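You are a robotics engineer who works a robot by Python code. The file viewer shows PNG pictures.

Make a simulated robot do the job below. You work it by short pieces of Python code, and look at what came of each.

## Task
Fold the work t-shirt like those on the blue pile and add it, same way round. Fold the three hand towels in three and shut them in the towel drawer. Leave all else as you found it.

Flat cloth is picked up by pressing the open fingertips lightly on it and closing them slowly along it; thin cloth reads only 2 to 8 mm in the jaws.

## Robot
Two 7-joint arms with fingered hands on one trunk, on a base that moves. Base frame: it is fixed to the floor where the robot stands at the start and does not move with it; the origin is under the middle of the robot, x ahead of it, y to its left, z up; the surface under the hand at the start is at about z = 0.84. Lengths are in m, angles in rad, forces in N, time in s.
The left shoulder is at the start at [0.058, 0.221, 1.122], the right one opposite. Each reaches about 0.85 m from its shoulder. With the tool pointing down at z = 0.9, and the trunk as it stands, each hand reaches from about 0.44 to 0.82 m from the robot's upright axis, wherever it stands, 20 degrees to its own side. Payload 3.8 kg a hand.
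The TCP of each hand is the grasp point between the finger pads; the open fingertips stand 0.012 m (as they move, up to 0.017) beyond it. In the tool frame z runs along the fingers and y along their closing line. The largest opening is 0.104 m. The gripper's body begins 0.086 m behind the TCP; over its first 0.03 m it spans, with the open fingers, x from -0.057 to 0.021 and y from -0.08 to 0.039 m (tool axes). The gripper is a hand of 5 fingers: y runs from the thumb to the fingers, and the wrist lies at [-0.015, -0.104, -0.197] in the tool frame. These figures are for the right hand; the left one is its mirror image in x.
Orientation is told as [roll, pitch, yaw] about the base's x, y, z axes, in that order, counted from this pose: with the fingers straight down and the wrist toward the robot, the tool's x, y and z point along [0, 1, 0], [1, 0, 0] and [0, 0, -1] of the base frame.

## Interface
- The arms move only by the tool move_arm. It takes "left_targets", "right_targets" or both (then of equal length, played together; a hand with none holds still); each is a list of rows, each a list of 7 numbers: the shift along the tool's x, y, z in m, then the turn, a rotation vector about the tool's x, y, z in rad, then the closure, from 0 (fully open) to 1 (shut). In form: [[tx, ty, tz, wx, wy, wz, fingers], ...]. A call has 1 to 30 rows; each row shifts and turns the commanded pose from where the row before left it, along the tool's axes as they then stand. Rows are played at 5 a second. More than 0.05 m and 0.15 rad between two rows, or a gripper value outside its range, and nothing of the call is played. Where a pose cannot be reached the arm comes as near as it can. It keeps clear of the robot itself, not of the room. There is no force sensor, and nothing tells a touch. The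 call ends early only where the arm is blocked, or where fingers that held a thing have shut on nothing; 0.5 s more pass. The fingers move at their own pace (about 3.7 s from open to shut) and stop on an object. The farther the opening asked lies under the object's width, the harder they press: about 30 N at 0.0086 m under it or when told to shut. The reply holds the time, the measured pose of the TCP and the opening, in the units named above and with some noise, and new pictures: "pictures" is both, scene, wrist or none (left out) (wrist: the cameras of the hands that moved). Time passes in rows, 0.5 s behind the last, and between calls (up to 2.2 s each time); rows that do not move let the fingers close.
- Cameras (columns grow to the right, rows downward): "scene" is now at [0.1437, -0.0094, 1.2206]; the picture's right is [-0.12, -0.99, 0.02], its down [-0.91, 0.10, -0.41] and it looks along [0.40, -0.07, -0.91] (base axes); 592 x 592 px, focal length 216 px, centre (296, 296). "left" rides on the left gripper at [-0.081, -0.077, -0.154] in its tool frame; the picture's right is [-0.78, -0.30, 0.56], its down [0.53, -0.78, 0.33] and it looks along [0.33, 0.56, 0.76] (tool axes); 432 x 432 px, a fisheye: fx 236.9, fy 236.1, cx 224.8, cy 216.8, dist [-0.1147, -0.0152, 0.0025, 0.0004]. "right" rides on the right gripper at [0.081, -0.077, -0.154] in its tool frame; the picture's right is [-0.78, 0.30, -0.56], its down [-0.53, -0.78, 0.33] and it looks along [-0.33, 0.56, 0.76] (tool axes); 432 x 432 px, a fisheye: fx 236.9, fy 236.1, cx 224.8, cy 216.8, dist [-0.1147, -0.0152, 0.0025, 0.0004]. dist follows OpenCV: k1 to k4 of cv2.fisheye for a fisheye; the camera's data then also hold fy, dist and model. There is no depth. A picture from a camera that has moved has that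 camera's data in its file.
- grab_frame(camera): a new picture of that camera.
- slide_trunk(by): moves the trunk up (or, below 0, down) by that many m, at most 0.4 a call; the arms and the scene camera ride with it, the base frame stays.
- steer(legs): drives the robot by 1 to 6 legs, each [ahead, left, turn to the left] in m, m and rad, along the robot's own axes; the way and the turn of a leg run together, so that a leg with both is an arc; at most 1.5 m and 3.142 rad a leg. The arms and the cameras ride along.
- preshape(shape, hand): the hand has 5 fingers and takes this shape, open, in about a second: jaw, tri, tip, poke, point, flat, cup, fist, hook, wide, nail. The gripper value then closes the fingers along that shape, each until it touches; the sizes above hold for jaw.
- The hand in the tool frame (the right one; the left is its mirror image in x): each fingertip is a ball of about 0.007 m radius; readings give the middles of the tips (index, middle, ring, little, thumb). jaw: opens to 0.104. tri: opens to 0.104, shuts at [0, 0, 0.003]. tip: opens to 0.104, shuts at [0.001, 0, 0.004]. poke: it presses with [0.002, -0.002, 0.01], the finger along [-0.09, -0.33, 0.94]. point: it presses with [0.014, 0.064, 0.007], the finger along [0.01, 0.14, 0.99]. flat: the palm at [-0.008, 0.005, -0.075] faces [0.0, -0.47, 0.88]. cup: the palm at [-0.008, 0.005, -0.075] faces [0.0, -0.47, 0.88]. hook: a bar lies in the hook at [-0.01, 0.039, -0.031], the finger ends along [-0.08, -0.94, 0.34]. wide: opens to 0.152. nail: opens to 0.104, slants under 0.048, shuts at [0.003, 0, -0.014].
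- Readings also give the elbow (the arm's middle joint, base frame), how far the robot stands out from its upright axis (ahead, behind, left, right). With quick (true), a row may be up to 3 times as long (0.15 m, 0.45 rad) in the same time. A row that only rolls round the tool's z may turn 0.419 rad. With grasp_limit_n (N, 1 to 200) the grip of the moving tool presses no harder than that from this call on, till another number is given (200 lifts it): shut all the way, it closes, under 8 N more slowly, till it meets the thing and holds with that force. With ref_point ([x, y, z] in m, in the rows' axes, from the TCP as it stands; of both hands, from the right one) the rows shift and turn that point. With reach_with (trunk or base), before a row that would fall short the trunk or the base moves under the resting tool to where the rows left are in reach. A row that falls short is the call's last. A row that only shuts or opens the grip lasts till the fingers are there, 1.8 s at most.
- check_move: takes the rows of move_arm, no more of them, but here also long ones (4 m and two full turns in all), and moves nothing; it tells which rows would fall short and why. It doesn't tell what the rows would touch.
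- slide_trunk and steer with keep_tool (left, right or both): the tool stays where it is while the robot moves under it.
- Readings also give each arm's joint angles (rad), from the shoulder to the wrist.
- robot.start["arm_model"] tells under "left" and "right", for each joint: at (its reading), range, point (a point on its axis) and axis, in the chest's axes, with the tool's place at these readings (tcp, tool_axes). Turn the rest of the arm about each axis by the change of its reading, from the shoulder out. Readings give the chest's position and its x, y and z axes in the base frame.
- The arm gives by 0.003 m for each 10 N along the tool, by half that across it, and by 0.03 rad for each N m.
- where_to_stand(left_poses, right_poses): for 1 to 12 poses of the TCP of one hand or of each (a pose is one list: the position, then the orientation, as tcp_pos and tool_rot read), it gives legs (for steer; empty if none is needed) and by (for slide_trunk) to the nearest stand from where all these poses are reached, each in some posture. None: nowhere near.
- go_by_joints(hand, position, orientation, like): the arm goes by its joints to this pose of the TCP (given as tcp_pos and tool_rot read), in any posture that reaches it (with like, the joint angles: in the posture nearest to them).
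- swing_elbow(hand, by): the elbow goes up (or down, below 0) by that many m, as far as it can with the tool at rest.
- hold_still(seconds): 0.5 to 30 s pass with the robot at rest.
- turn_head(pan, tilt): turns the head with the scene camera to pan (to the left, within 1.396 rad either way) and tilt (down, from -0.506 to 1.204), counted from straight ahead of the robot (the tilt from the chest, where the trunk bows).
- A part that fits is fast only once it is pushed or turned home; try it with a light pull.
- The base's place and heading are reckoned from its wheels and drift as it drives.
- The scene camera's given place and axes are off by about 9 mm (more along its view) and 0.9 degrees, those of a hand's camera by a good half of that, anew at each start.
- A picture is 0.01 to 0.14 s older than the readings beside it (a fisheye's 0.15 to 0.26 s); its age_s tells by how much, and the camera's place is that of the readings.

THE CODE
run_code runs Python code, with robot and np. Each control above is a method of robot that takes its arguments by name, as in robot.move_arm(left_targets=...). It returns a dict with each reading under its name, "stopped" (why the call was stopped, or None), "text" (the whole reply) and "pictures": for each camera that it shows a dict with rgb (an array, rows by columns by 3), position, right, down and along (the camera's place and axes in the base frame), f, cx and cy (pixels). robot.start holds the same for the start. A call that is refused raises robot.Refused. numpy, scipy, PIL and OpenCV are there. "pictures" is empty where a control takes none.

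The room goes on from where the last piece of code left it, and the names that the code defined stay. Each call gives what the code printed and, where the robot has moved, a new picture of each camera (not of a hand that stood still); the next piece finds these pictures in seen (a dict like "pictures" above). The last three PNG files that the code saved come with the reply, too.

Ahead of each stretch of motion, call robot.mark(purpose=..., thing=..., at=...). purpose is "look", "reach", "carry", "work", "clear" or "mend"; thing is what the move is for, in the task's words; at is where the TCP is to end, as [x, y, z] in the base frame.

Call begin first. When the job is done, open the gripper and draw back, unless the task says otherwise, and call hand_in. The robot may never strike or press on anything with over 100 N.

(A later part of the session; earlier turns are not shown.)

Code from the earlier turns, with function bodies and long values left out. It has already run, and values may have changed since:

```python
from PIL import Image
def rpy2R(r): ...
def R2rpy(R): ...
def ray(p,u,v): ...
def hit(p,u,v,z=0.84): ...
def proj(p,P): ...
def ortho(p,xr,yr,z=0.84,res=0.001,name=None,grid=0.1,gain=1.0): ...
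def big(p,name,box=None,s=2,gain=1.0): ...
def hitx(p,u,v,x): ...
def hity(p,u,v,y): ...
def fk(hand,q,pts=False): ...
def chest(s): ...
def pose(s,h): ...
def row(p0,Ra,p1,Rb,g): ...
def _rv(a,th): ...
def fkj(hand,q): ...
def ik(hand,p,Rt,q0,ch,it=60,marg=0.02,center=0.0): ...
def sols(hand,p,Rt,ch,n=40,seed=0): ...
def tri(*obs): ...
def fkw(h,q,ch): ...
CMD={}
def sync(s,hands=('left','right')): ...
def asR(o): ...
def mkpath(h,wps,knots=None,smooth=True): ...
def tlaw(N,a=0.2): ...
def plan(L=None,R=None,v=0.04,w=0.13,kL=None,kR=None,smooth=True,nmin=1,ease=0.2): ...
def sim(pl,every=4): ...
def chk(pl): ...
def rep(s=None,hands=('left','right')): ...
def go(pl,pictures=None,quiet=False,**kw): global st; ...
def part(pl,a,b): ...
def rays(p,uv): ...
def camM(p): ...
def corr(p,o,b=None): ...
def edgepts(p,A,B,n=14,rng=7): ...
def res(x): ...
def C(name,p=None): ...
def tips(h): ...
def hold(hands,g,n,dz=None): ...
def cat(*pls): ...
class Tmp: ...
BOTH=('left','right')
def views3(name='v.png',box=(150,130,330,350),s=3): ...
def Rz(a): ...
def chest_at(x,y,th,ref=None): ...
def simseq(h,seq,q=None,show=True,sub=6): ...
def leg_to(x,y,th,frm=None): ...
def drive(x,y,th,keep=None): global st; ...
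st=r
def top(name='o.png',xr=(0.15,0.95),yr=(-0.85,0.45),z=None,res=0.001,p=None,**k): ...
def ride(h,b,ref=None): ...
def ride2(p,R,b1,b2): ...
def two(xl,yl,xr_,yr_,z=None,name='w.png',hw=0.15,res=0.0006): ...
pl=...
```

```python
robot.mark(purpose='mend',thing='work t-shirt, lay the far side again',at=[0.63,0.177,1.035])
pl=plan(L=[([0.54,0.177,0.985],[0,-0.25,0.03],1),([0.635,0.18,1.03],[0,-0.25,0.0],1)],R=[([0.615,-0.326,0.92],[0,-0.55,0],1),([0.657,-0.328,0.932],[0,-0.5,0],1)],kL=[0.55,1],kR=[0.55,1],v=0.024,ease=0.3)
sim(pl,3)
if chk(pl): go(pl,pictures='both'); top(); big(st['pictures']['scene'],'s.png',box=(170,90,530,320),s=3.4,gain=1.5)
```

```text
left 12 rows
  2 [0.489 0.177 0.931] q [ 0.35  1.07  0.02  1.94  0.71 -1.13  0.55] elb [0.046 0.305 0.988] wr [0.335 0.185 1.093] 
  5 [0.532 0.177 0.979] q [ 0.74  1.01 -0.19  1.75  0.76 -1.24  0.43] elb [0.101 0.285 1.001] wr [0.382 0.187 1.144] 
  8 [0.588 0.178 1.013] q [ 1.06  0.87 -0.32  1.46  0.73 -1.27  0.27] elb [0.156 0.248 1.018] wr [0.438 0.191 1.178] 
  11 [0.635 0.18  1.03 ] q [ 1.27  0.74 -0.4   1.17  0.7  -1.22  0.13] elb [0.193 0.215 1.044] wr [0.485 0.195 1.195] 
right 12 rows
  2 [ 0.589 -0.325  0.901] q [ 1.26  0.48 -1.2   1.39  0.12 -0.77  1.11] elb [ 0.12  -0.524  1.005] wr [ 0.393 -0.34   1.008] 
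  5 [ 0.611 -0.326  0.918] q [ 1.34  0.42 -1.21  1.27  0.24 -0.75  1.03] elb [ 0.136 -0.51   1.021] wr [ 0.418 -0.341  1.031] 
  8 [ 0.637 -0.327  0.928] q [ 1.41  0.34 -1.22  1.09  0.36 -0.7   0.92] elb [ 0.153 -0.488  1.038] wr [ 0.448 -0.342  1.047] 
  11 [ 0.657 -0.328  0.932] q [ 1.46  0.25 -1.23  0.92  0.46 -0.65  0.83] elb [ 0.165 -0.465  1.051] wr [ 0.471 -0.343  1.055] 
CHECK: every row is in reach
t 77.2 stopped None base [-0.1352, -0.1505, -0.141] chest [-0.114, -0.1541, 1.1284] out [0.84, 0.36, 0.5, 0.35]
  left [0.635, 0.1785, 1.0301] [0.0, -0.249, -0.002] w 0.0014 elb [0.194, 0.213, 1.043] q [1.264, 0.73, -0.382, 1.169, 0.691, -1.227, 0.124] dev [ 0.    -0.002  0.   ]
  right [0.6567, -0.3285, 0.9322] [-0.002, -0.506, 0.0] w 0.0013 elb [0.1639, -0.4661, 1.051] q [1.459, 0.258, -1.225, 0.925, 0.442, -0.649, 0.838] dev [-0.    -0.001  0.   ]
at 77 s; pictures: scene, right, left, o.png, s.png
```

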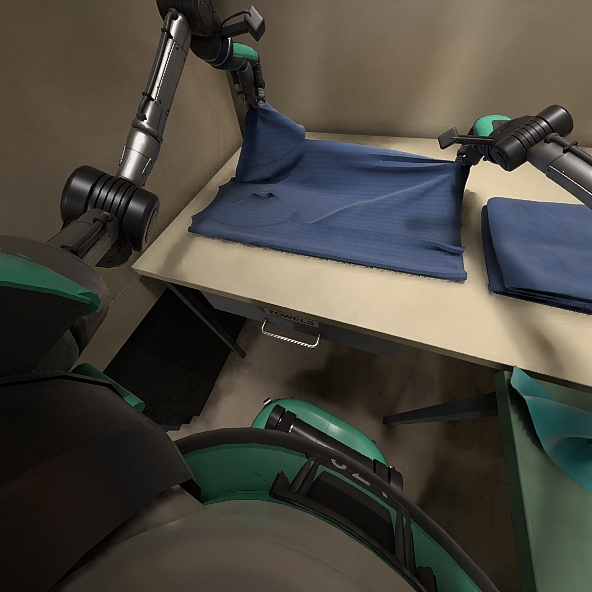

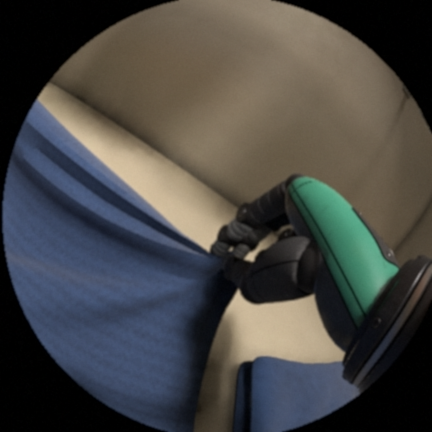

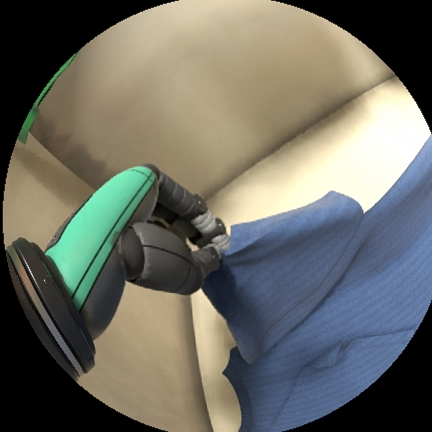

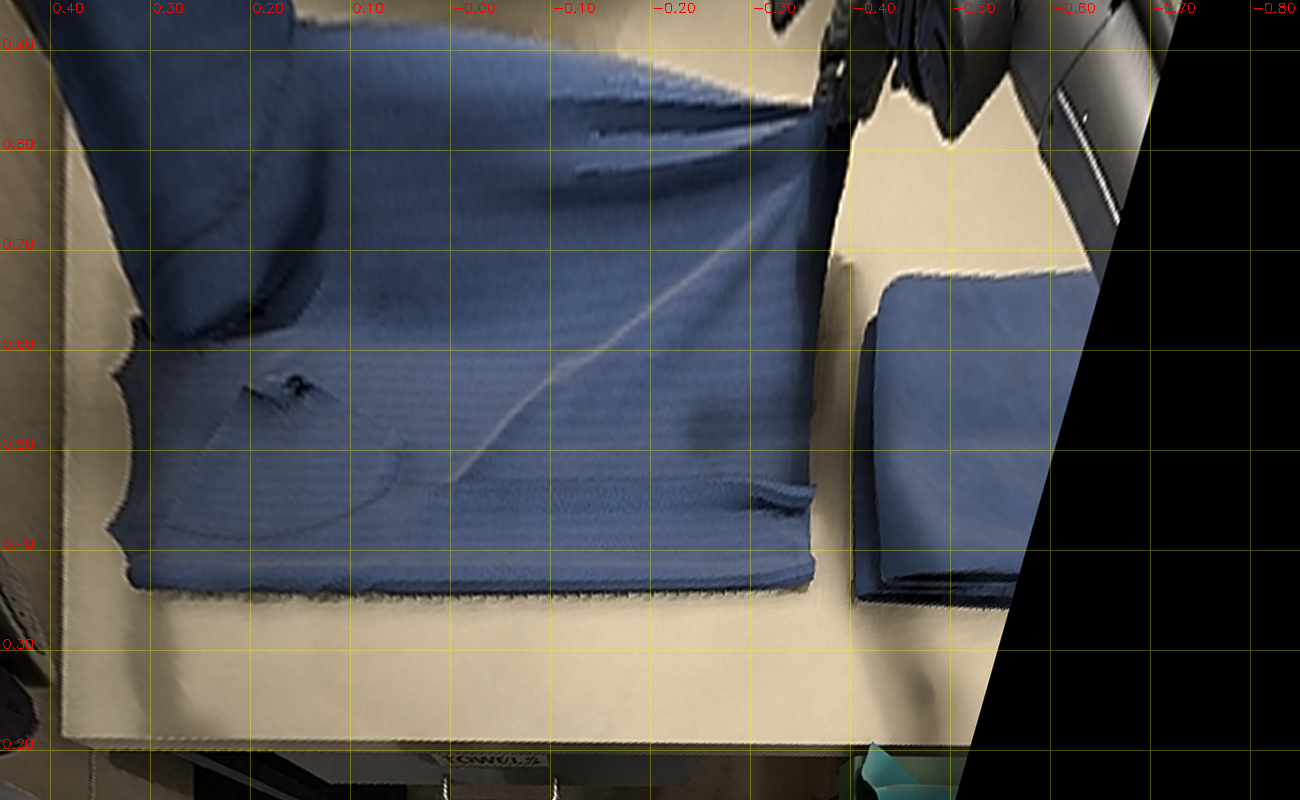

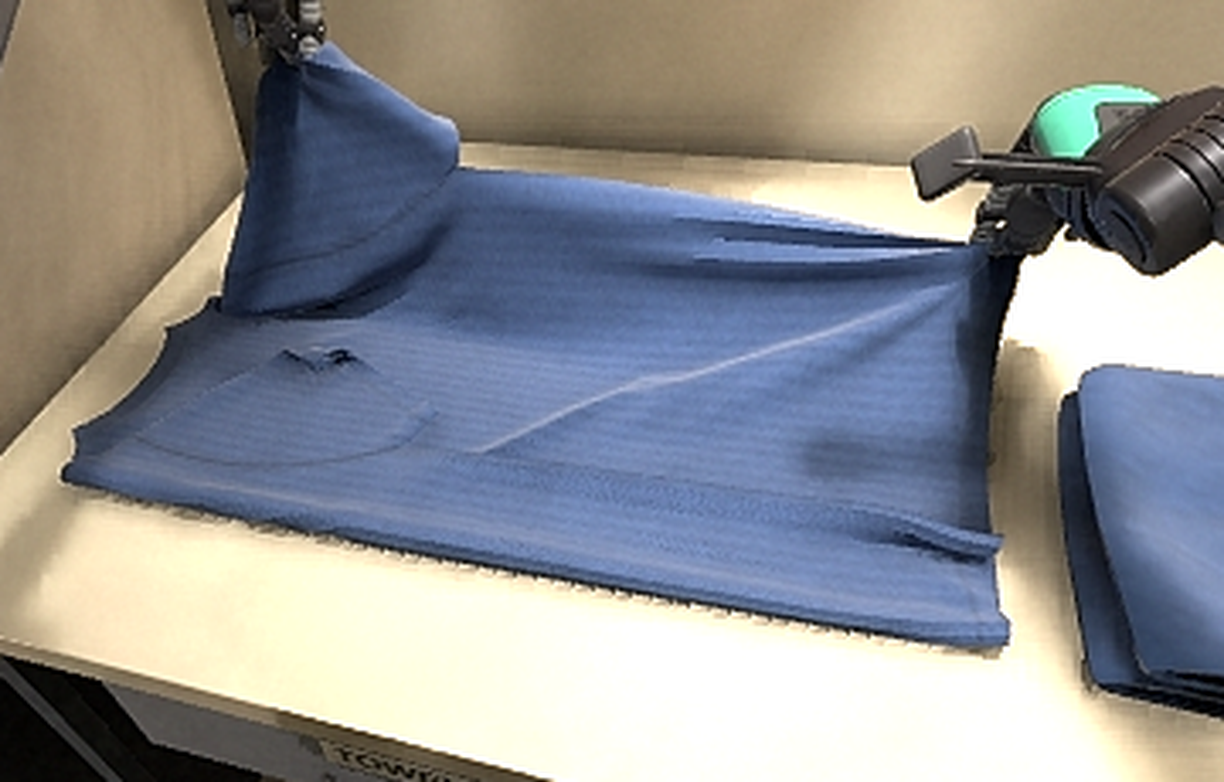

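```python
robot.mark(purpose='work',thing='work t-shirt, fold the far side',at=[0.462,0.18,0.895])
pl=plan(L=[([0.56,0.18,1.015],[0,-0.25,0.02],1),([0.49,0.18,0.955],[0,-0.3,0.04],1),([0.462,0.18,0.893],[0,-0.35,0.05],1)],R=[([0.65,-0.331,0.912],[0,-0.55,0],1),([0.612,-0.331,0.903],[0,-0.62,0],1),([0.577,-0.331,0.884],[0,-0.7,0],1)],kL=[0.33,0.7,1],kR=[0.3,0.68,1],v=0.02,ease=0.3)
sim(pl,4)
if chk(pl): go(pl,pictures='both'); top()
```

```text
left 17 rows
  3 [0.592 0.18  1.025] q [ 1.09  0.84 -0.32  1.43  0.73 -1.29  0.24] elb [0.163 0.243 1.023] wr [0.442 0.193 1.19 ] 
  7 [0.532 0.18  0.999] q [ 0.77  1.   -0.17  1.74  0.77 -1.27  0.4 ] elb [0.105 0.284 1.005] wr [0.38  0.191 1.163] 
  11 [0.484 0.18  0.946] q [ 0.29  1.09  0.09  1.98  0.71 -1.11  0.55] elb [0.039 0.31  0.993] wr [0.325 0.188 1.103] 
  15 [0.463 0.18  0.899] q [ 0.04  1.    0.21  2.06  0.57 -1.    0.59] elb [0.001 0.305 0.967] wr [0.298 0.187 1.049] 
  16 [0.462 0.18  0.893] q [ 0.02  0.99  0.21  2.06  0.56 -0.98  0.59] elb [-0.002  0.303  0.964] wr [0.296 0.187 1.043] 
right 17 rows
  3 [ 0.654 -0.33   0.918] q [ 1.42  0.28 -1.22  0.95  0.36 -0.62  0.9 ] elb [ 0.16  -0.471  1.04 ] wr [ 0.464 -0.345  1.035] 
  7 [ 0.637 -0.331  0.908] q [ 1.34  0.35 -1.21  1.1   0.21 -0.64  1.02] elb [ 0.146 -0.49   1.022] wr [ 0.442 -0.346  1.016] 
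  11 [ 0.605 -0.331  0.9  ] q [ 1.24  0.45 -1.18  1.32  0.04 -0.69  1.15] elb [ 0.122 -0.516  1.   ] wr [ 0.404 -0.346  0.997] 
  15 [ 0.58  -0.331  0.886] q [ 1.13  0.51 -1.15  1.45 -0.14 -0.71  1.26] elb [ 0.1   -0.53   0.979] wr [ 0.373 -0.346  0.971] 
  16 [ 0.577 -0.331  0.884] q [ 1.12  0.52 -1.14  1.46 -0.16 -0.71  1.27] elb [ 0.098 -0.531  0.977] wr [ 0.37  -0.346  0.968] 
CHECK: every row is in reach
t 81.1 stopped None base [-0.1352, -0.1505, -0.141] chest [-0.1139, -0.1542, 1.1277] out [0.76, 0.36, 0.54, 0.42]
  left [0.4621, 0.1792, 0.8929] [0.005, -0.345, 0.044] w 0.0014 elb [-0.001, 0.3031, 0.964] q [0.03, 0.991, 0.208, 2.061, 0.562, -0.993, 0.583] dev [ 0.    -0.001 -0.   ]
  right [0.5767, -0.331, 0.884] [-0.001, -0.7, 0.0] w 0.0013 elb [0.0981, -0.532, 0.9772] q [1.124, 0.522, -1.147, 1.463, -0.161, -0.717, 1.272] dev [-0.  0.  0.]
at 81 s; pictures: scene, right, left, o.png
```

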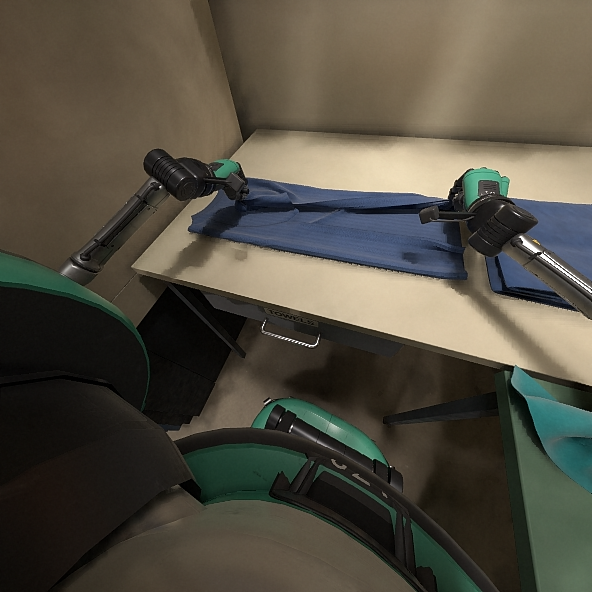

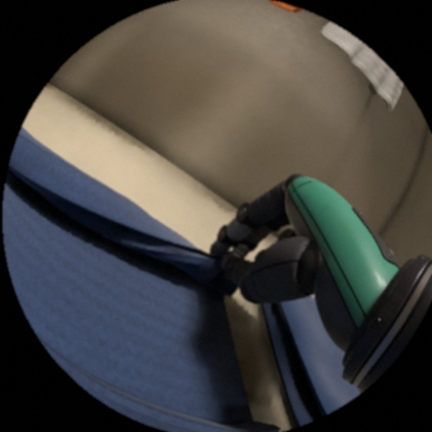

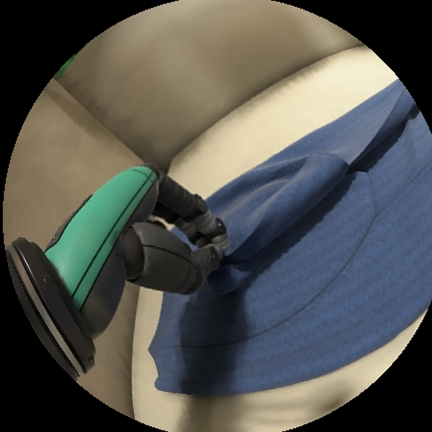

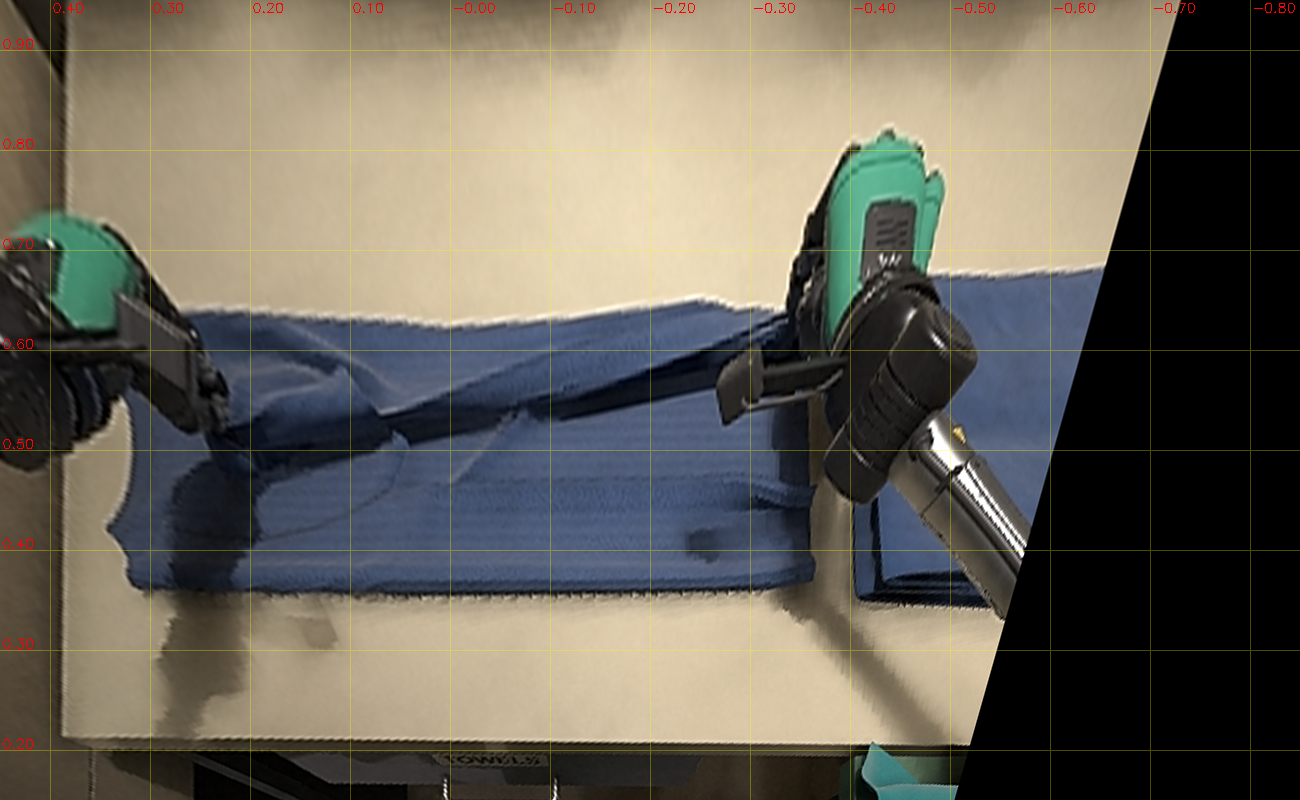

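```python
robot.mark(purpose='clear',thing='work t-shirt, far side',at=[0.42,0.18,0.95])
with Tmp() as T:
    T.add(plan(L=[([0.44,0.18,0.895],[0,-0.3,0.07],1)],R=[([0.566,-0.331,0.886],[0,-0.66,0],1)],v=0.01))
    T.add(hold(BOTH,0.6,7))
    T.add(plan(L=[([0.43,0.15,0.96],[0,-0.1,0.07],0.56)],R=[([0.535,-0.331,0.96],[0,-0.25,0],0.56)],v=0.02,w=0.08))
sim(T.pl,20)
if chk(T.pl): go(T.pl,pictures='both'); top(); big(st['pictures']['scene'],'s.png',box=(170,120,530,320),s=3.4,gain=1.5)
```

```text
left 16 rows
  15 [0.43 0.15 0.96] q [ 0.39  1.18  0.03  2.09  0.88 -1.4   0.67] elb [0.048 0.319 1.02 ] wr [0.306 0.156 1.146] 
right 16 rows
  15 [ 0.535 -0.331  0.96 ] q [ 1.45  0.54 -1.16  1.51  0.68 -1.14  0.8 ] elb [ 0.129 -0.541  1.056] wr [ 0.385 -0.346  1.125] 
CHECK: every row is in reach
t 86.7 stopped None base [-0.1352, -0.1505, -0.141] chest [-0.1141, -0.1541, 1.1284] out [0.74, 0.36, 0.57, 0.43]
  left [0.4305, 0.1492, 0.9603] [0.0, -0.099, 0.072] w 0.0455 elb [0.049, 0.319, 1.021] q [0.403, 1.18, 0.021, 2.091, 0.874, -1.403, 0.672] dev [ 0.001 -0.001  0.   ]
  right [0.5347, -0.3309, 0.9602] [0.003, -0.253, -0.004] w 0.0439 elb [0.1281, -0.541, 1.0551] q [1.438, 0.539, -1.145, 1.513, 0.672, -1.145, 0.806] dev [-0.  0.  0.]
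at 87 s; pictures: scene, right, left, o.png, s.png
```

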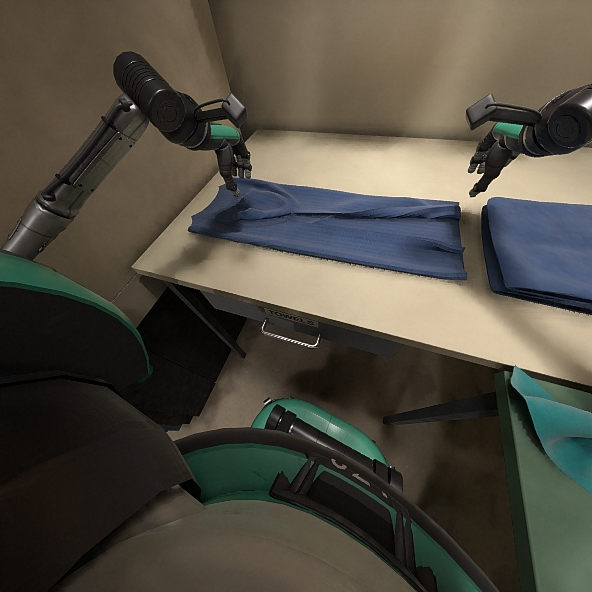

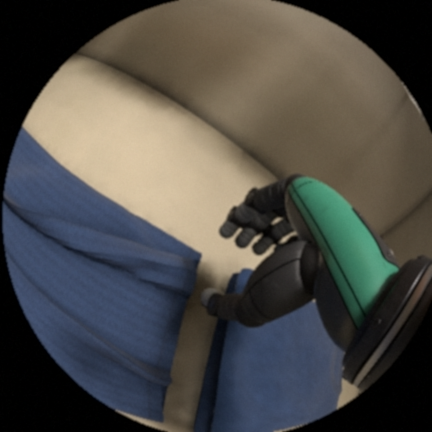

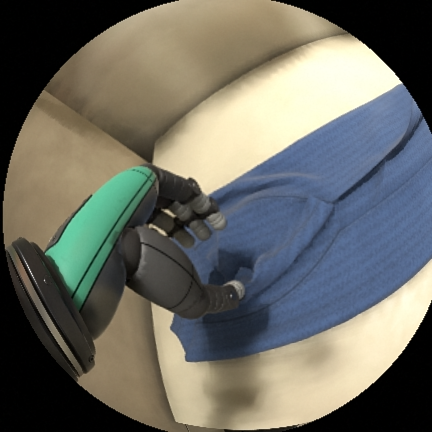

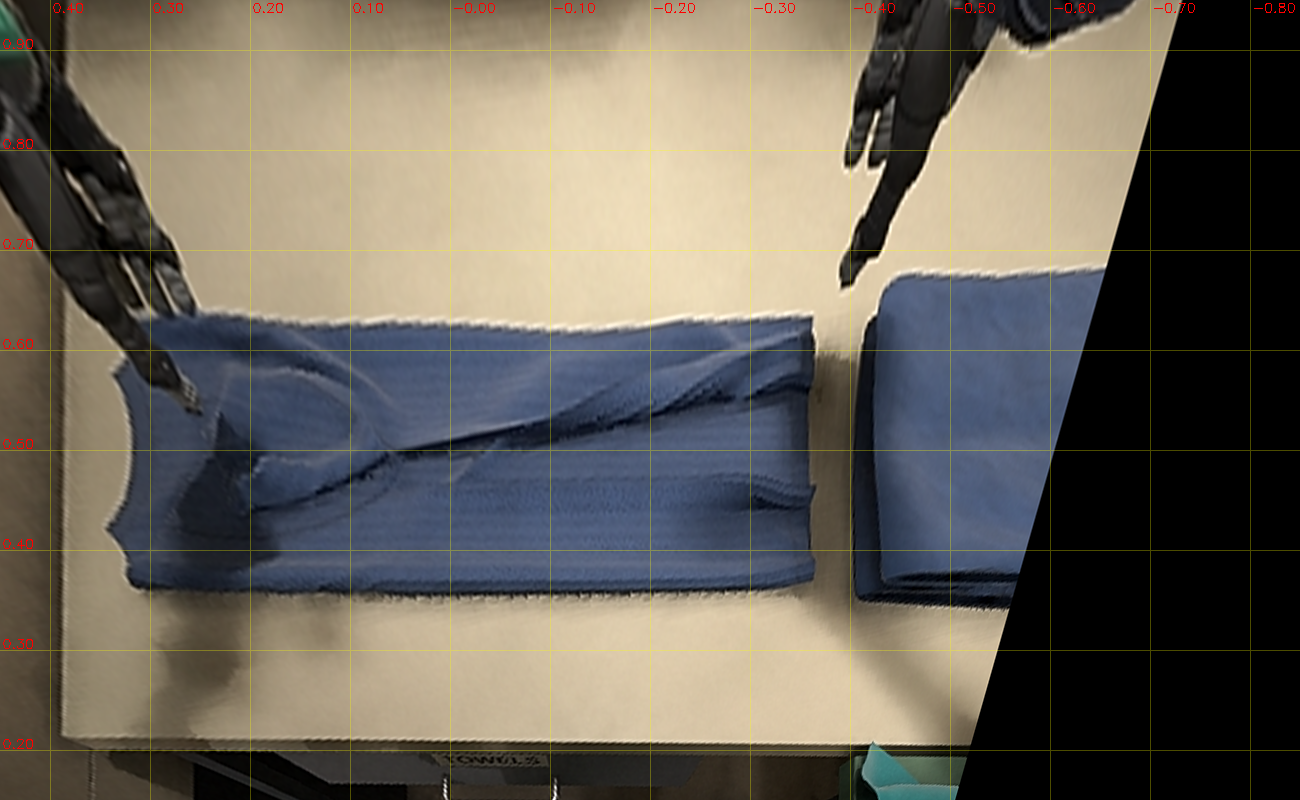

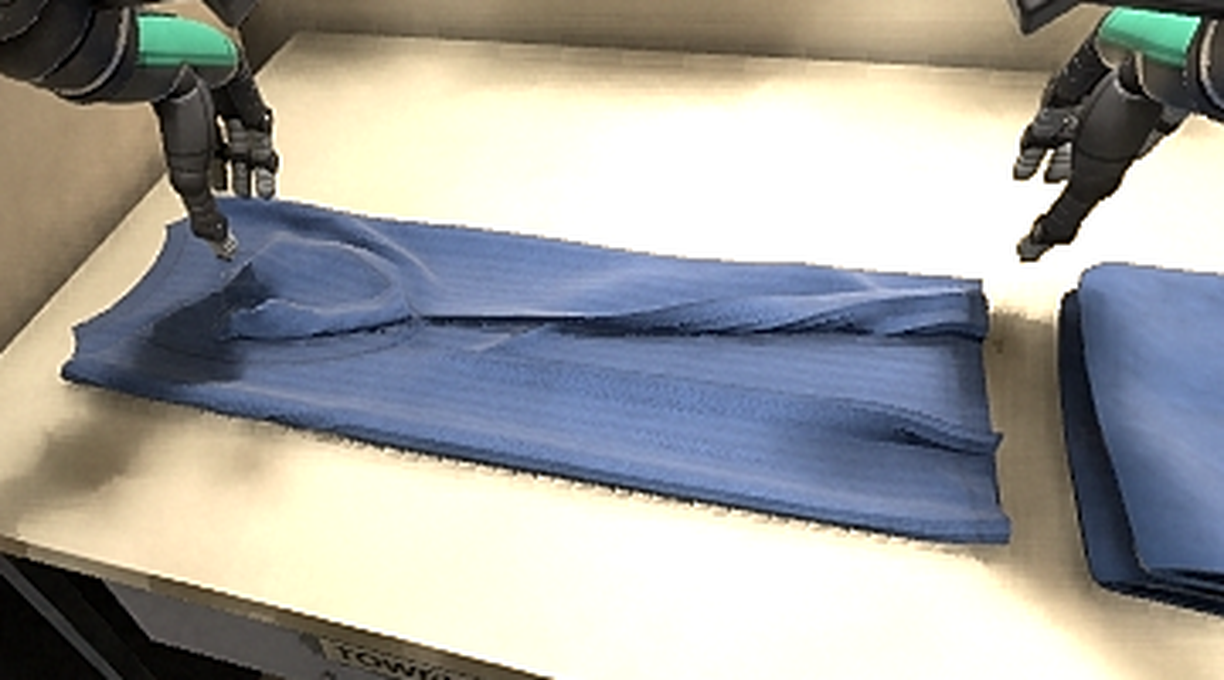

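```python
HIST={}
def keep(n): HIST[n]=dict(st=st,pics=dict(st['pictures']))
keep('strip')
c=C('scene',st['pictures']['scene']); bx,by,bt=st['robot x, y, heading']
rel=lambda P:Rz(-bt)@(P-[bx,by,0])
for z in (0.15,0.22): print('base',z,[rel(hit(c,u,v,z))[:2] for u,v in [(252,422),(262,405),(280,396),(310,402),(340,414),(368,430),(380,445)]])
for z in (0.45,0.55,0.65): print('knee',z,[rel(hit(c,u,v,z))[:2] for u,v in [(275,406),(402,468)]])
print('leg',hit(c,384,419,0),hit(c,385,424,0))
def hypo(b,Lseq,Rseq):
    "check_move for poses as they would be from stand b"
    b0=st['robot x, y, heading']; kw={}
    for h,seq in (('left',Lseq),('right',Rseq)):
        if not seq: continue
        p,Ra,g=CMD[h]; rows=[]
        for it in seq:
            p1,Rb=ride2(it[0],it[1],b,b0); rows.append([float(v) for v in row(p,Ra,p1,Rb,it[2] if len(it)>2 else g)]); p,Ra=p1,Rb
        kw[h+'_targets']=rows
    t=robot.check_move(**kw)['text']; print('HYPO:','\n'.join(l for l in t.split('\n') if 'fingertips at the last' not in l))
P_=(-0.03,-0.10,-1.05); chP=chest_at(*P_)
Ls=[([0.595,-0.32,0.94],[0,0,-1.05]),([0.59,-0.32,0.856],[0,0,-1.05]),([0.585,-0.5,1.0],[0,-0.15,-1.05]),([0.58,-0.69,0.905],[0,-0.25,-1.05])]
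Rs=[([0.39,-0.32,0.94],[0,0,-0.7]),([0.39,-0.32,0.856],[0,0,-0.7]),([0.385,-0.5,1.0],[0,-0.15,-0.7]),([0.38,-0.69,0.905],[0,-0.25,-0.7])]
simseq('left',[(*ride('left',P_),chP)]+[(a,b,chP) for a,b in Ls])
simseq('right',[None,(*Rs[0],chest(st))]+[(a,b,chP) for a,b in Rs])
hypo(P_,Ls,Rs)
```

```text
base 0.15 [array([0.064, 0.297]), array([0.141, 0.291]), array([0.209, 0.235]), array([0.246, 0.101]), array([ 0.259, -0.036]), array([ 0.254, -0.159]), array([ 0.225, -0.216])]
base 0.22 [array([0.07, 0.28]), array([0.141, 0.275]), array([0.205, 0.222]), array([0.24 , 0.096]), array([ 0.252, -0.031]), array([ 0.247, -0.147]), array([ 0.22, -0.2 ])]
knee 0.45 [array([0.16 , 0.179]), array([ 0.179, -0.214])]
knee 0.55 [array([0.159, 0.16 ]), array([ 0.175, -0.182])]
knee 0.65 [array([0.158, 0.141]), array([ 0.172, -0.15 ])]
leg [ 0.173 -0.438  0.   ] [ 0.153 -0.445  0.   ]
  l [ 0.554 -0.362  0.96 ] [-0.   -0.1  -0.84] q [ 0.4   1.18  0.02  2.09  0.87 -1.4   0.67] elb [0.453 0.043 1.021] wr [ 0.483 -0.26   1.146] 
  l [ 0.595 -0.32   0.94 ] [ 0.    0.   -1.05] q [ 0.19  1.19  0.27  1.92  1.14 -1.33  0.23] elb [0.445 0.065 1.021] wr [ 0.556 -0.222  1.137] 
  l [ 0.59  -0.32   0.856] [ 0.    0.   -1.05] q [ 0.05  1.07  0.24  1.91  1.   -1.18  0.21] elb [0.423 0.074 0.985] wr [ 0.551 -0.222  1.053] 
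  l [ 0.585 -0.5    1.   ] [ 0.   -0.15 -1.05] q [ 1.07  0.79 -0.4   1.57  0.78 -1.39  0.29] elb [ 0.457 -0.104  1.011] wr [ 0.532 -0.377  1.179] 
  l [ 0.58  -0.69   0.905] [ 0.   -0.25 -1.05] q [ 1.38  0.26 -0.62  0.65  0.53 -0.84  0.18] elb [ 0.379 -0.255  1.043] wr [ 0.518 -0.552  1.07 ] 
  r [ 0.39 -0.32  0.94] [ 0.   0.  -0.7] q [ 1.38  0.49 -1.13  1.84  0.63 -1.97  1.54] elb [ 0.131 -0.528  1.038] wr [ 0.3   -0.264  1.137] 
  r [ 0.39 -0.32  0.94] [ 0.   0.  -0.7] q [ 1.47 -0.28 -1.34  1.51  0.65 -1.67  1.24] elb [ 0.033 -0.438  1.056] wr [ 0.3   -0.264  1.137] 
  r [ 0.39  -0.32   0.856] [ 0.   0.  -0.7] q [ 1.36 -0.25 -1.49  1.48  0.56 -1.54  1.3 ] elb [ 0.021 -0.436  1.021] wr [ 0.3   -0.264  1.053] 
  r [ 0.385 -0.5    1.   ] [ 0.   -0.15 -0.7 ] q [ 1.58  0.03 -1.23  1.48  0.7  -1.45  0.98] elb [-0.031 -0.505  1.084] wr [ 0.274 -0.426  1.179] 
  r [ 0.38  -0.69   0.905] [ 0.   -0.25 -0.7 ] q [ 1.46  0.13 -1.25  1.05  0.69 -0.9   0.66] elb [-0.061 -0.514  1.05 ] wr [ 0.255 -0.605  1.07 ] 
HYPO: every row is in reach
at 87 s; pictures: scene
```

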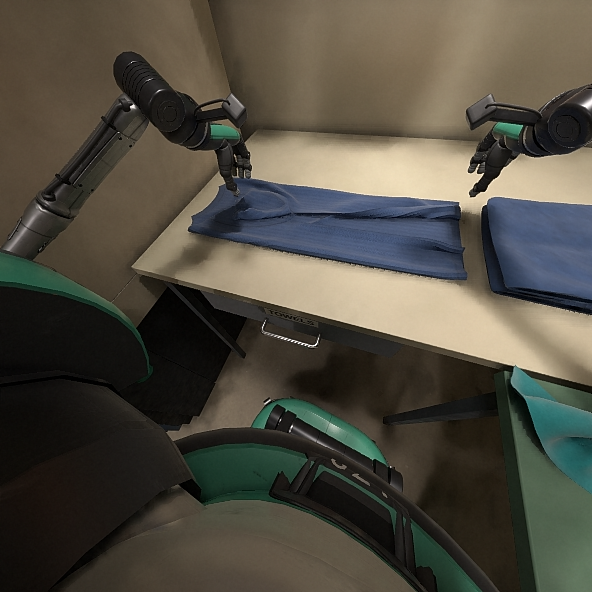

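```python
P_=(-0.025,-0.11,-1.05); chP=chest_at(*P_); b0=tuple(st['robot x, y, heading'])
pL,RL=ride2([0.60,-0.31,0.96],[0,-0.1,-1.0],P_,b0); print(pL,R2rpy(RL))
pl=plan(L=[(pL,RL,0.62)],R=[([0.39,-0.335,0.95],[0,-0.2,-0.45],0.62)],v=0.03)
sim(pl,9); chk(pl)
def interp_base(b1,b2,t):
    l=np.array(leg_to(*b2,frm=b1))*t; a=l[2]
    V=np.array([[np.sin(a),-(1-np.cos(a))],[1-np.cos(a),np.sin(a)]])/a if abs(a)>1e-5 else np.eye(2)
    d=Rz(b1[2])[:2,:2]@V@l[:2]; return (b1[0]+d[0],b1[1]+d[1],b1[2]+a)
Lq=[];Rq=[];q=None
for t in np.linspace(0,1,6):
    b=interp_base(b0,P_,t); print(np.round(b,3),'leg dist',round(np.hypot(b[0]-0.163,b[1]+0.445),3),'bearing',round(np.degrees(np.arctan2(-0.445-b[1],0.163-b[0])-b[2])))
    Lq.append((pL,RL)); Rq.append(ride2([0.39,-0.335,0.95],[0,-0.2,-0.45],b,b0))
hypo(b0,Lq,Rq)
simseq('right',[None]+[(p,R,chest(st)) for p,R in Rq])
```

```text
[0.407 0.22  0.96 ] [ 0.    -0.1   -0.091]
left 6 rows
  5 [0.407 0.22  0.96 ] q [ 0.03  1.08  0.52  2.03  1.06 -1.35  0.23] elb [0.002 0.319 0.994] wr [0.285 0.246 1.146] 
right 6 rows
  5 [ 0.39  -0.335  0.95 ] q [ 1.35  0.65 -1.17  2.05  0.49 -1.78  1.39] elb [ 0.103 -0.566  1.039] wr [ 0.256 -0.287  1.123] 
CHECK: every row is in reach
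[-0.135 -0.15  -0.141] leg dist 0.419 bearing -37
[-0.117 -0.135 -0.323] leg dist 0.418 bearing -29
[-0.096 -0.122 -0.505] leg dist 0.414 bearing -22
[-0.073 -0.114 -0.686] leg dist 0.407 bearing -15
[-0.049 -0.11  -0.868] leg dist 0.397 bearing -8
[-0.025 -0.11  -1.05 ] leg dist 0.384 bearing -1
HYPO: every row is in reach
  r [ 0.39  -0.335  0.95 ] [ 0.   -0.2  -0.45] q [ 1.35  0.65 -1.17  2.05  0.49 -1.78  1.39] elb [ 0.103 -0.566  1.039] wr [ 0.256 -0.287  1.123] 
  r [ 0.4   -0.256  0.95 ] [ 0.   -0.2  -0.27] q [ 1.39  0.48 -1.22  1.97  0.49 -1.72  1.33] elb [ 0.133 -0.525  1.038] wr [ 0.259 -0.233  1.123] 
  r [ 0.395 -0.177  0.95 ] [ 0.   -0.2  -0.09] q [ 1.41  0.32 -1.26  1.89  0.49 -1.66  1.27] elb [ 0.155 -0.482  1.038] wr [ 0.252 -0.179  1.123] 
  r [ 0.376 -0.099  0.95 ] [ 0.  -0.2  0.1] q [ 1.43  0.17 -1.3   1.83  0.5  -1.6   1.22] elb [ 0.168 -0.439  1.039] wr [ 0.236 -0.128  1.123] 
  r [ 0.343 -0.027  0.95 ] [ 0.   -0.2   0.28] q [ 1.44  0.02 -1.34  1.79  0.51 -1.54  1.17] elb [ 0.175 -0.397  1.041] wr [ 0.21  -0.08   1.123] 
  r [0.297 0.039 0.95 ] [ 0.   -0.2   0.46] q [ 1.44 -0.11 -1.38  1.75  0.53 -1.48  1.12] elb [ 0.175 -0.357  1.042] wr [ 0.177 -0.038  1.123]
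at 87 s; pictures: scene
```

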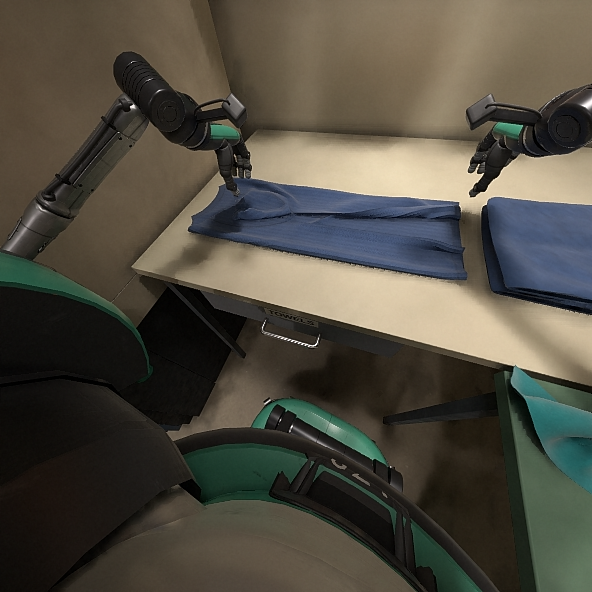

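```python
robot.mark(purpose='reach',thing='work t-shirt, both hem corners',at=[0.39,-0.335,0.95])
if go(pl):
    drive(*P_,keep='right')
    print(st['text'][-300:])
    st['pictures']['left']=robot.grab_frame(camera='left')['pictures']['left']; st['pictures']['right']=robot.grab_frame(camera='right')['pictures']['right']
    top(xr=(0.15,0.8),yr=(-0.85,0.2),res=0.0009); two(0.56,-0.3,0.42,-0.3,z=0.852)
```

```text
t 88.4 stopped None base [-0.1352, -0.1505, -0.141] chest [-0.1139, -0.1541, 1.1275] out [0.6, 0.36, 0.55, 0.44]
  left [0.4065, 0.2188, 0.9603] [-0.002, -0.103, -0.087] w 0.0408 elb [0.0029, 0.318, 0.99] q [0.04, 1.065, 0.522, 2.037, 1.054, -1.368, 0.232] dev [-0.    -0.001  0.   ]
  right [0.3896, -0.3353, 0.9496] [0.0, -0.206, -0.449] w 0.0391 elb [0.1032, -0.5681, 1.0408] q [1.367, 0.658, -1.182, 2.054, 0.499, -1.778, 1.396] dev [-0. -0. -0.]
t 96.3 stopped None base [-0.0251, -0.1156, -1.074] chest [-0.0144, -0.1287, 1.1282] out [0.54, 0.38, 0.55, 0.35]
  left [0.5961, -0.3236, 0.9597] [0.0, -0.101, -1.024] w 0.0408 elb [0.4341, 0.0592, 0.991] q [0.04, 1.065, 0.52, 2.032, 1.058, -1.365, 0.223] dev [ 0.189 -0.543 -0.   ]
  right [0.384, -0.3454, 0.9496] [-0.003, -0.201, -0.473] w 0.0391 elb [-0.006, -0.4831, 1.043] q [1.443, -0.106, -1.377, 1.758, 0.536, -1.485, 1.121] dev [-0.006 -0.01  -0.   ]
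]
trunk travel left (down, up): [-0.202, 0.254]
robot x, y, heading: [-0.0251, -0.1156, -1.074]
stands out: [0.54, 0.38, 0.55, 0.35]
chest position: [-0.0144, -0.1287, 1.1282]
chest axes: [[0.4683, -0.8671, -0.1697], [0.8799, 0.4752, -0.0003], [0.0809, -0.1491, 0.9855]]
head pan, tilt: [0.45, 0.852]
at 96 s; pictures: scene, right, left, o.png, w.png
```

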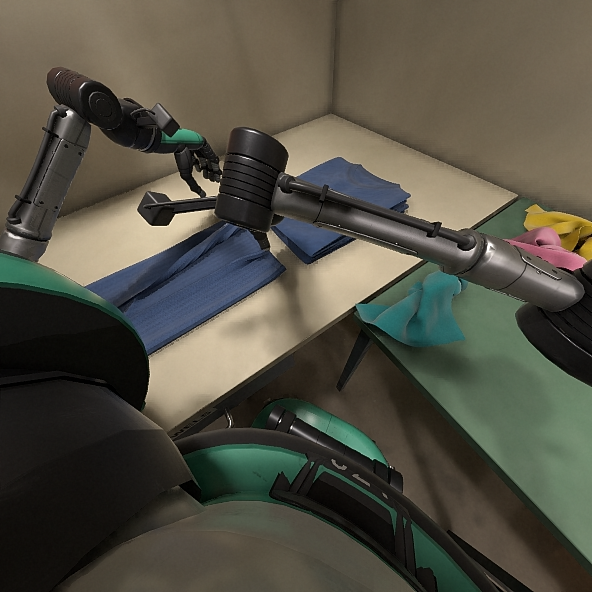

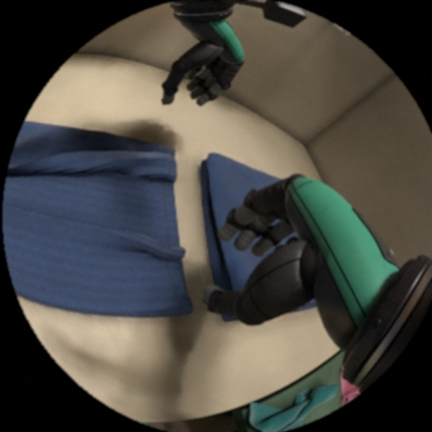

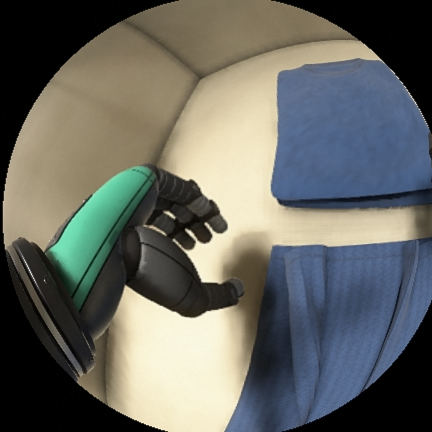

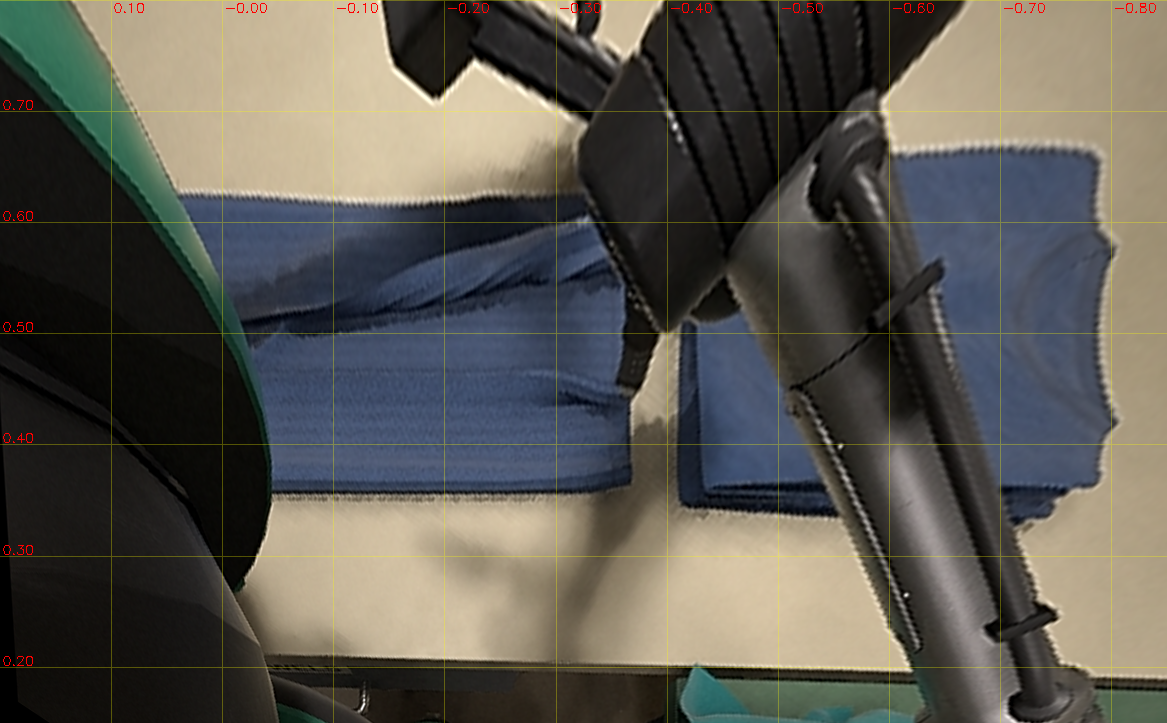

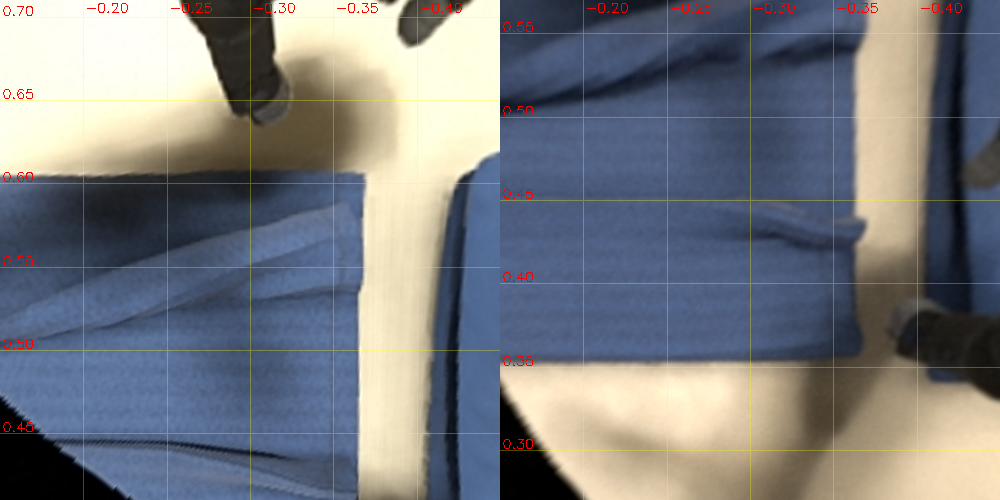

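```python
keep('hem')
a=ortho(C('left',st['pictures']['left']),(0.28,0.7),(-0.82,-0.33),z=0.882,res=0.0008,grid=0.05); b=ortho(C('scene',st['pictures']['scene']),(0.28,0.7),(-0.82,-0.33),z=0.882,res=0.0008,grid=0.05)
Image.fromarray(np.hstack([a,b])).save('p2.png')
big(st['pictures']['left'],'l.png',box=(240,40,432,330),s=4)
cl=C('left',st['pictures']['left']); cs=C('scene',st['pictures']['scene'])
print(tri((cl,278,71),(cs,339.5,157.5)))
```

```text
(array([ 0.603, -0.735,  0.88 ]), np.float64(0.0022))
at 96 s; pictures: p2.png, l.png
```

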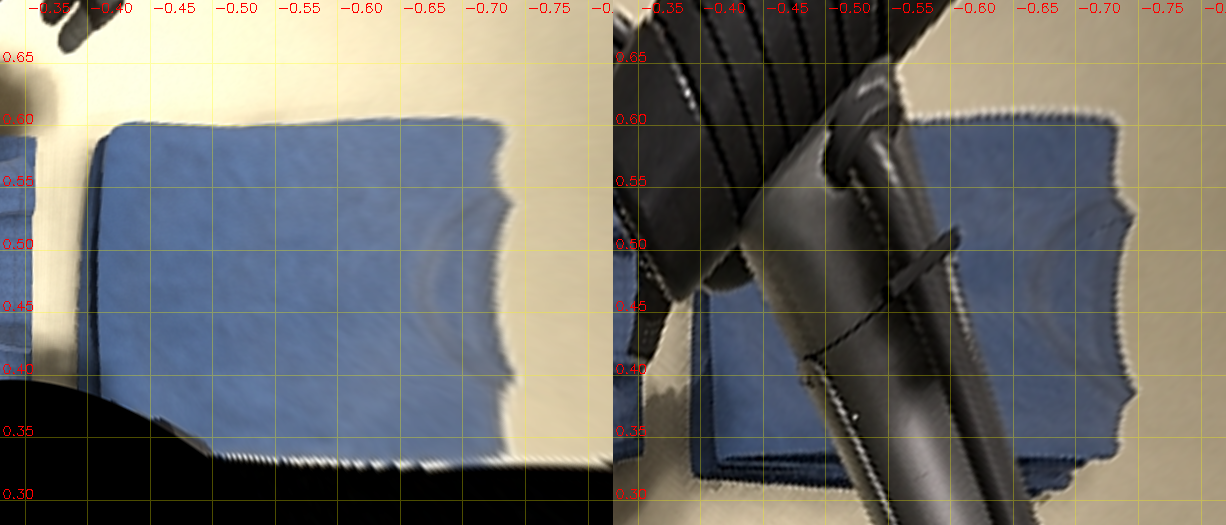

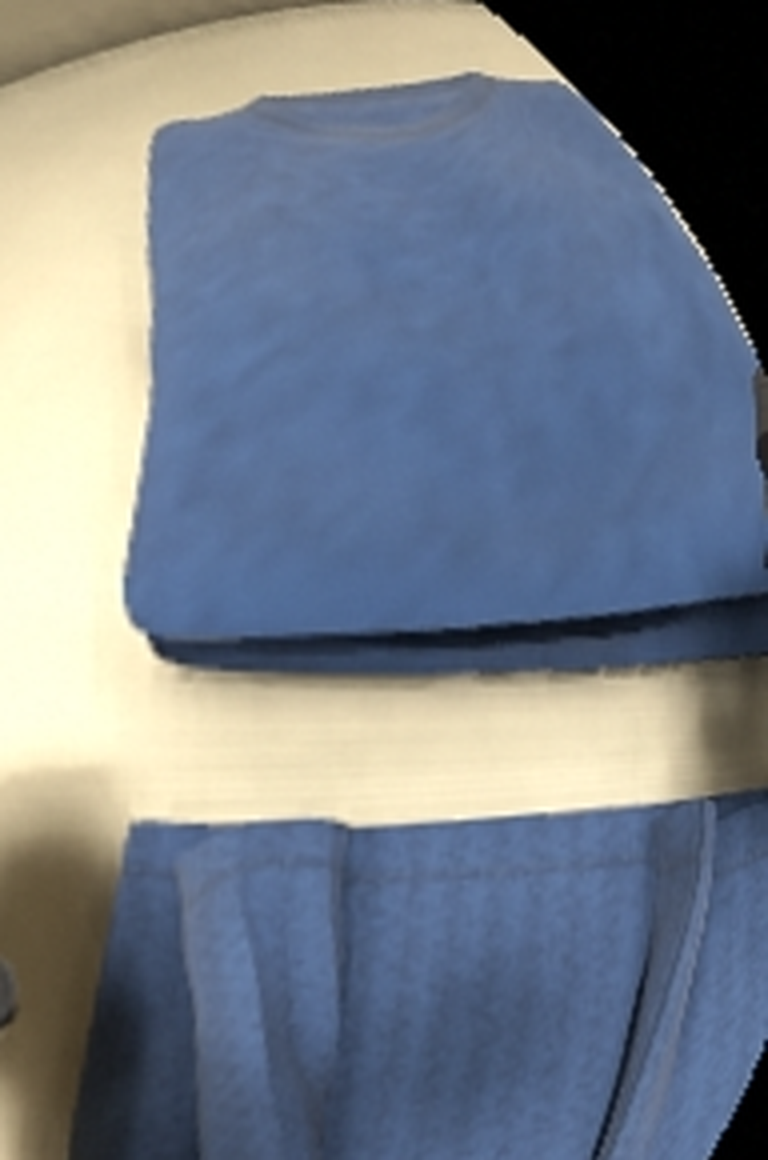

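```python
robot.mark(purpose='reach',thing='work t-shirt, both hem corners',at=[0.385,-0.334,0.854])
oL=[0,0,-1.02]; oR=[0,0,-0.68]
pl=plan(L=[([0.581,-0.332,0.885],oL,0.6),([0.581,-0.332,0.854],oL,0.6)],R=[([0.385,-0.334,0.885],oR,0.6),([0.385,-0.334,0.854],oR,0.6)],kL=[0.62,1],kR=[0.62,1],v=0.017,ease=0.4)
if chk(pl):
    go(pl)
    dv={h:st[h+'_tcp_pos'][2]-CMD[h][0][2] for h in BOTH}; print(dv)
    if min(dv.values())>0.0015:
        robot.mark(purpose='carry',thing='work t-shirt, hem half onto the blue pile',at=[0.385,-0.34,0.92])
        with Tmp() as T:
            T.add(hold(BOTH,1.0,10)); T.add(hold(BOTH,1.0,2))
            T.add(plan(L=[([0.581,-0.338,0.925],None,1)],R=[([0.383,-0.34,0.925],None,1)],v=0.017,ease=0.3))
        go(T.pl,pictures='both'); views3(box=(100,130,400,400),s=2)
```

```text
CHECK: every row is in reach
t 98.7 stopped None base [-0.0251, -0.1156, -1.074] chest [-0.0161, -0.1278, 1.1292] out [0.54, 0.38, 0.54, 0.35]
  left [0.5805, -0.3322, 0.8591] [0.002, -0.007, -1.023] w 0.0425 elb [0.4211, 0.0609, 0.9729] q [-0.014, 1.012, 0.319, 1.983, 0.932, -1.232, 0.253] dev [-0.001 -0.     0.005]
  right [0.3848, -0.3338, 0.8587] [0.004, -0.009, -0.677] w 0.0411 elb [0.0191, -0.461, 1.0509] q [1.484, -0.22, -1.583, 1.529, 0.681, -1.459, 1.374] dev [-0.     0.     0.005]
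{'left': np.float64(0.005099999999999993), 'right': np.float64(0.0047000000000000375)}
t 103.2 stopped None base [-0.0251, -0.1156, -1.074] chest [-0.0144, -0.1288, 1.1282] out [0.54, 0.38, 0.56, 0.35]
  left [0.5807, -0.3374, 0.9248] [0.0, -0.003, -1.023] w 0.0056 elb [0.4417, 0.0501, 0.999] q [0.108, 1.112, 0.339, 2.004, 1.038, -1.363, 0.298] dev [-0.     0.001 -0.   ]
  right [0.3832, -0.3393, 0.9254] [0.003, -0.001, -0.677] w 0.0016 elb [0.0199, -0.4721, 1.1039] q [1.672, -0.206, -1.52, 1.566, 0.869, -1.499, 1.372] dev [0.    0.001 0.   ]
at 103 s; pictures: scene, right, left, v.png
```

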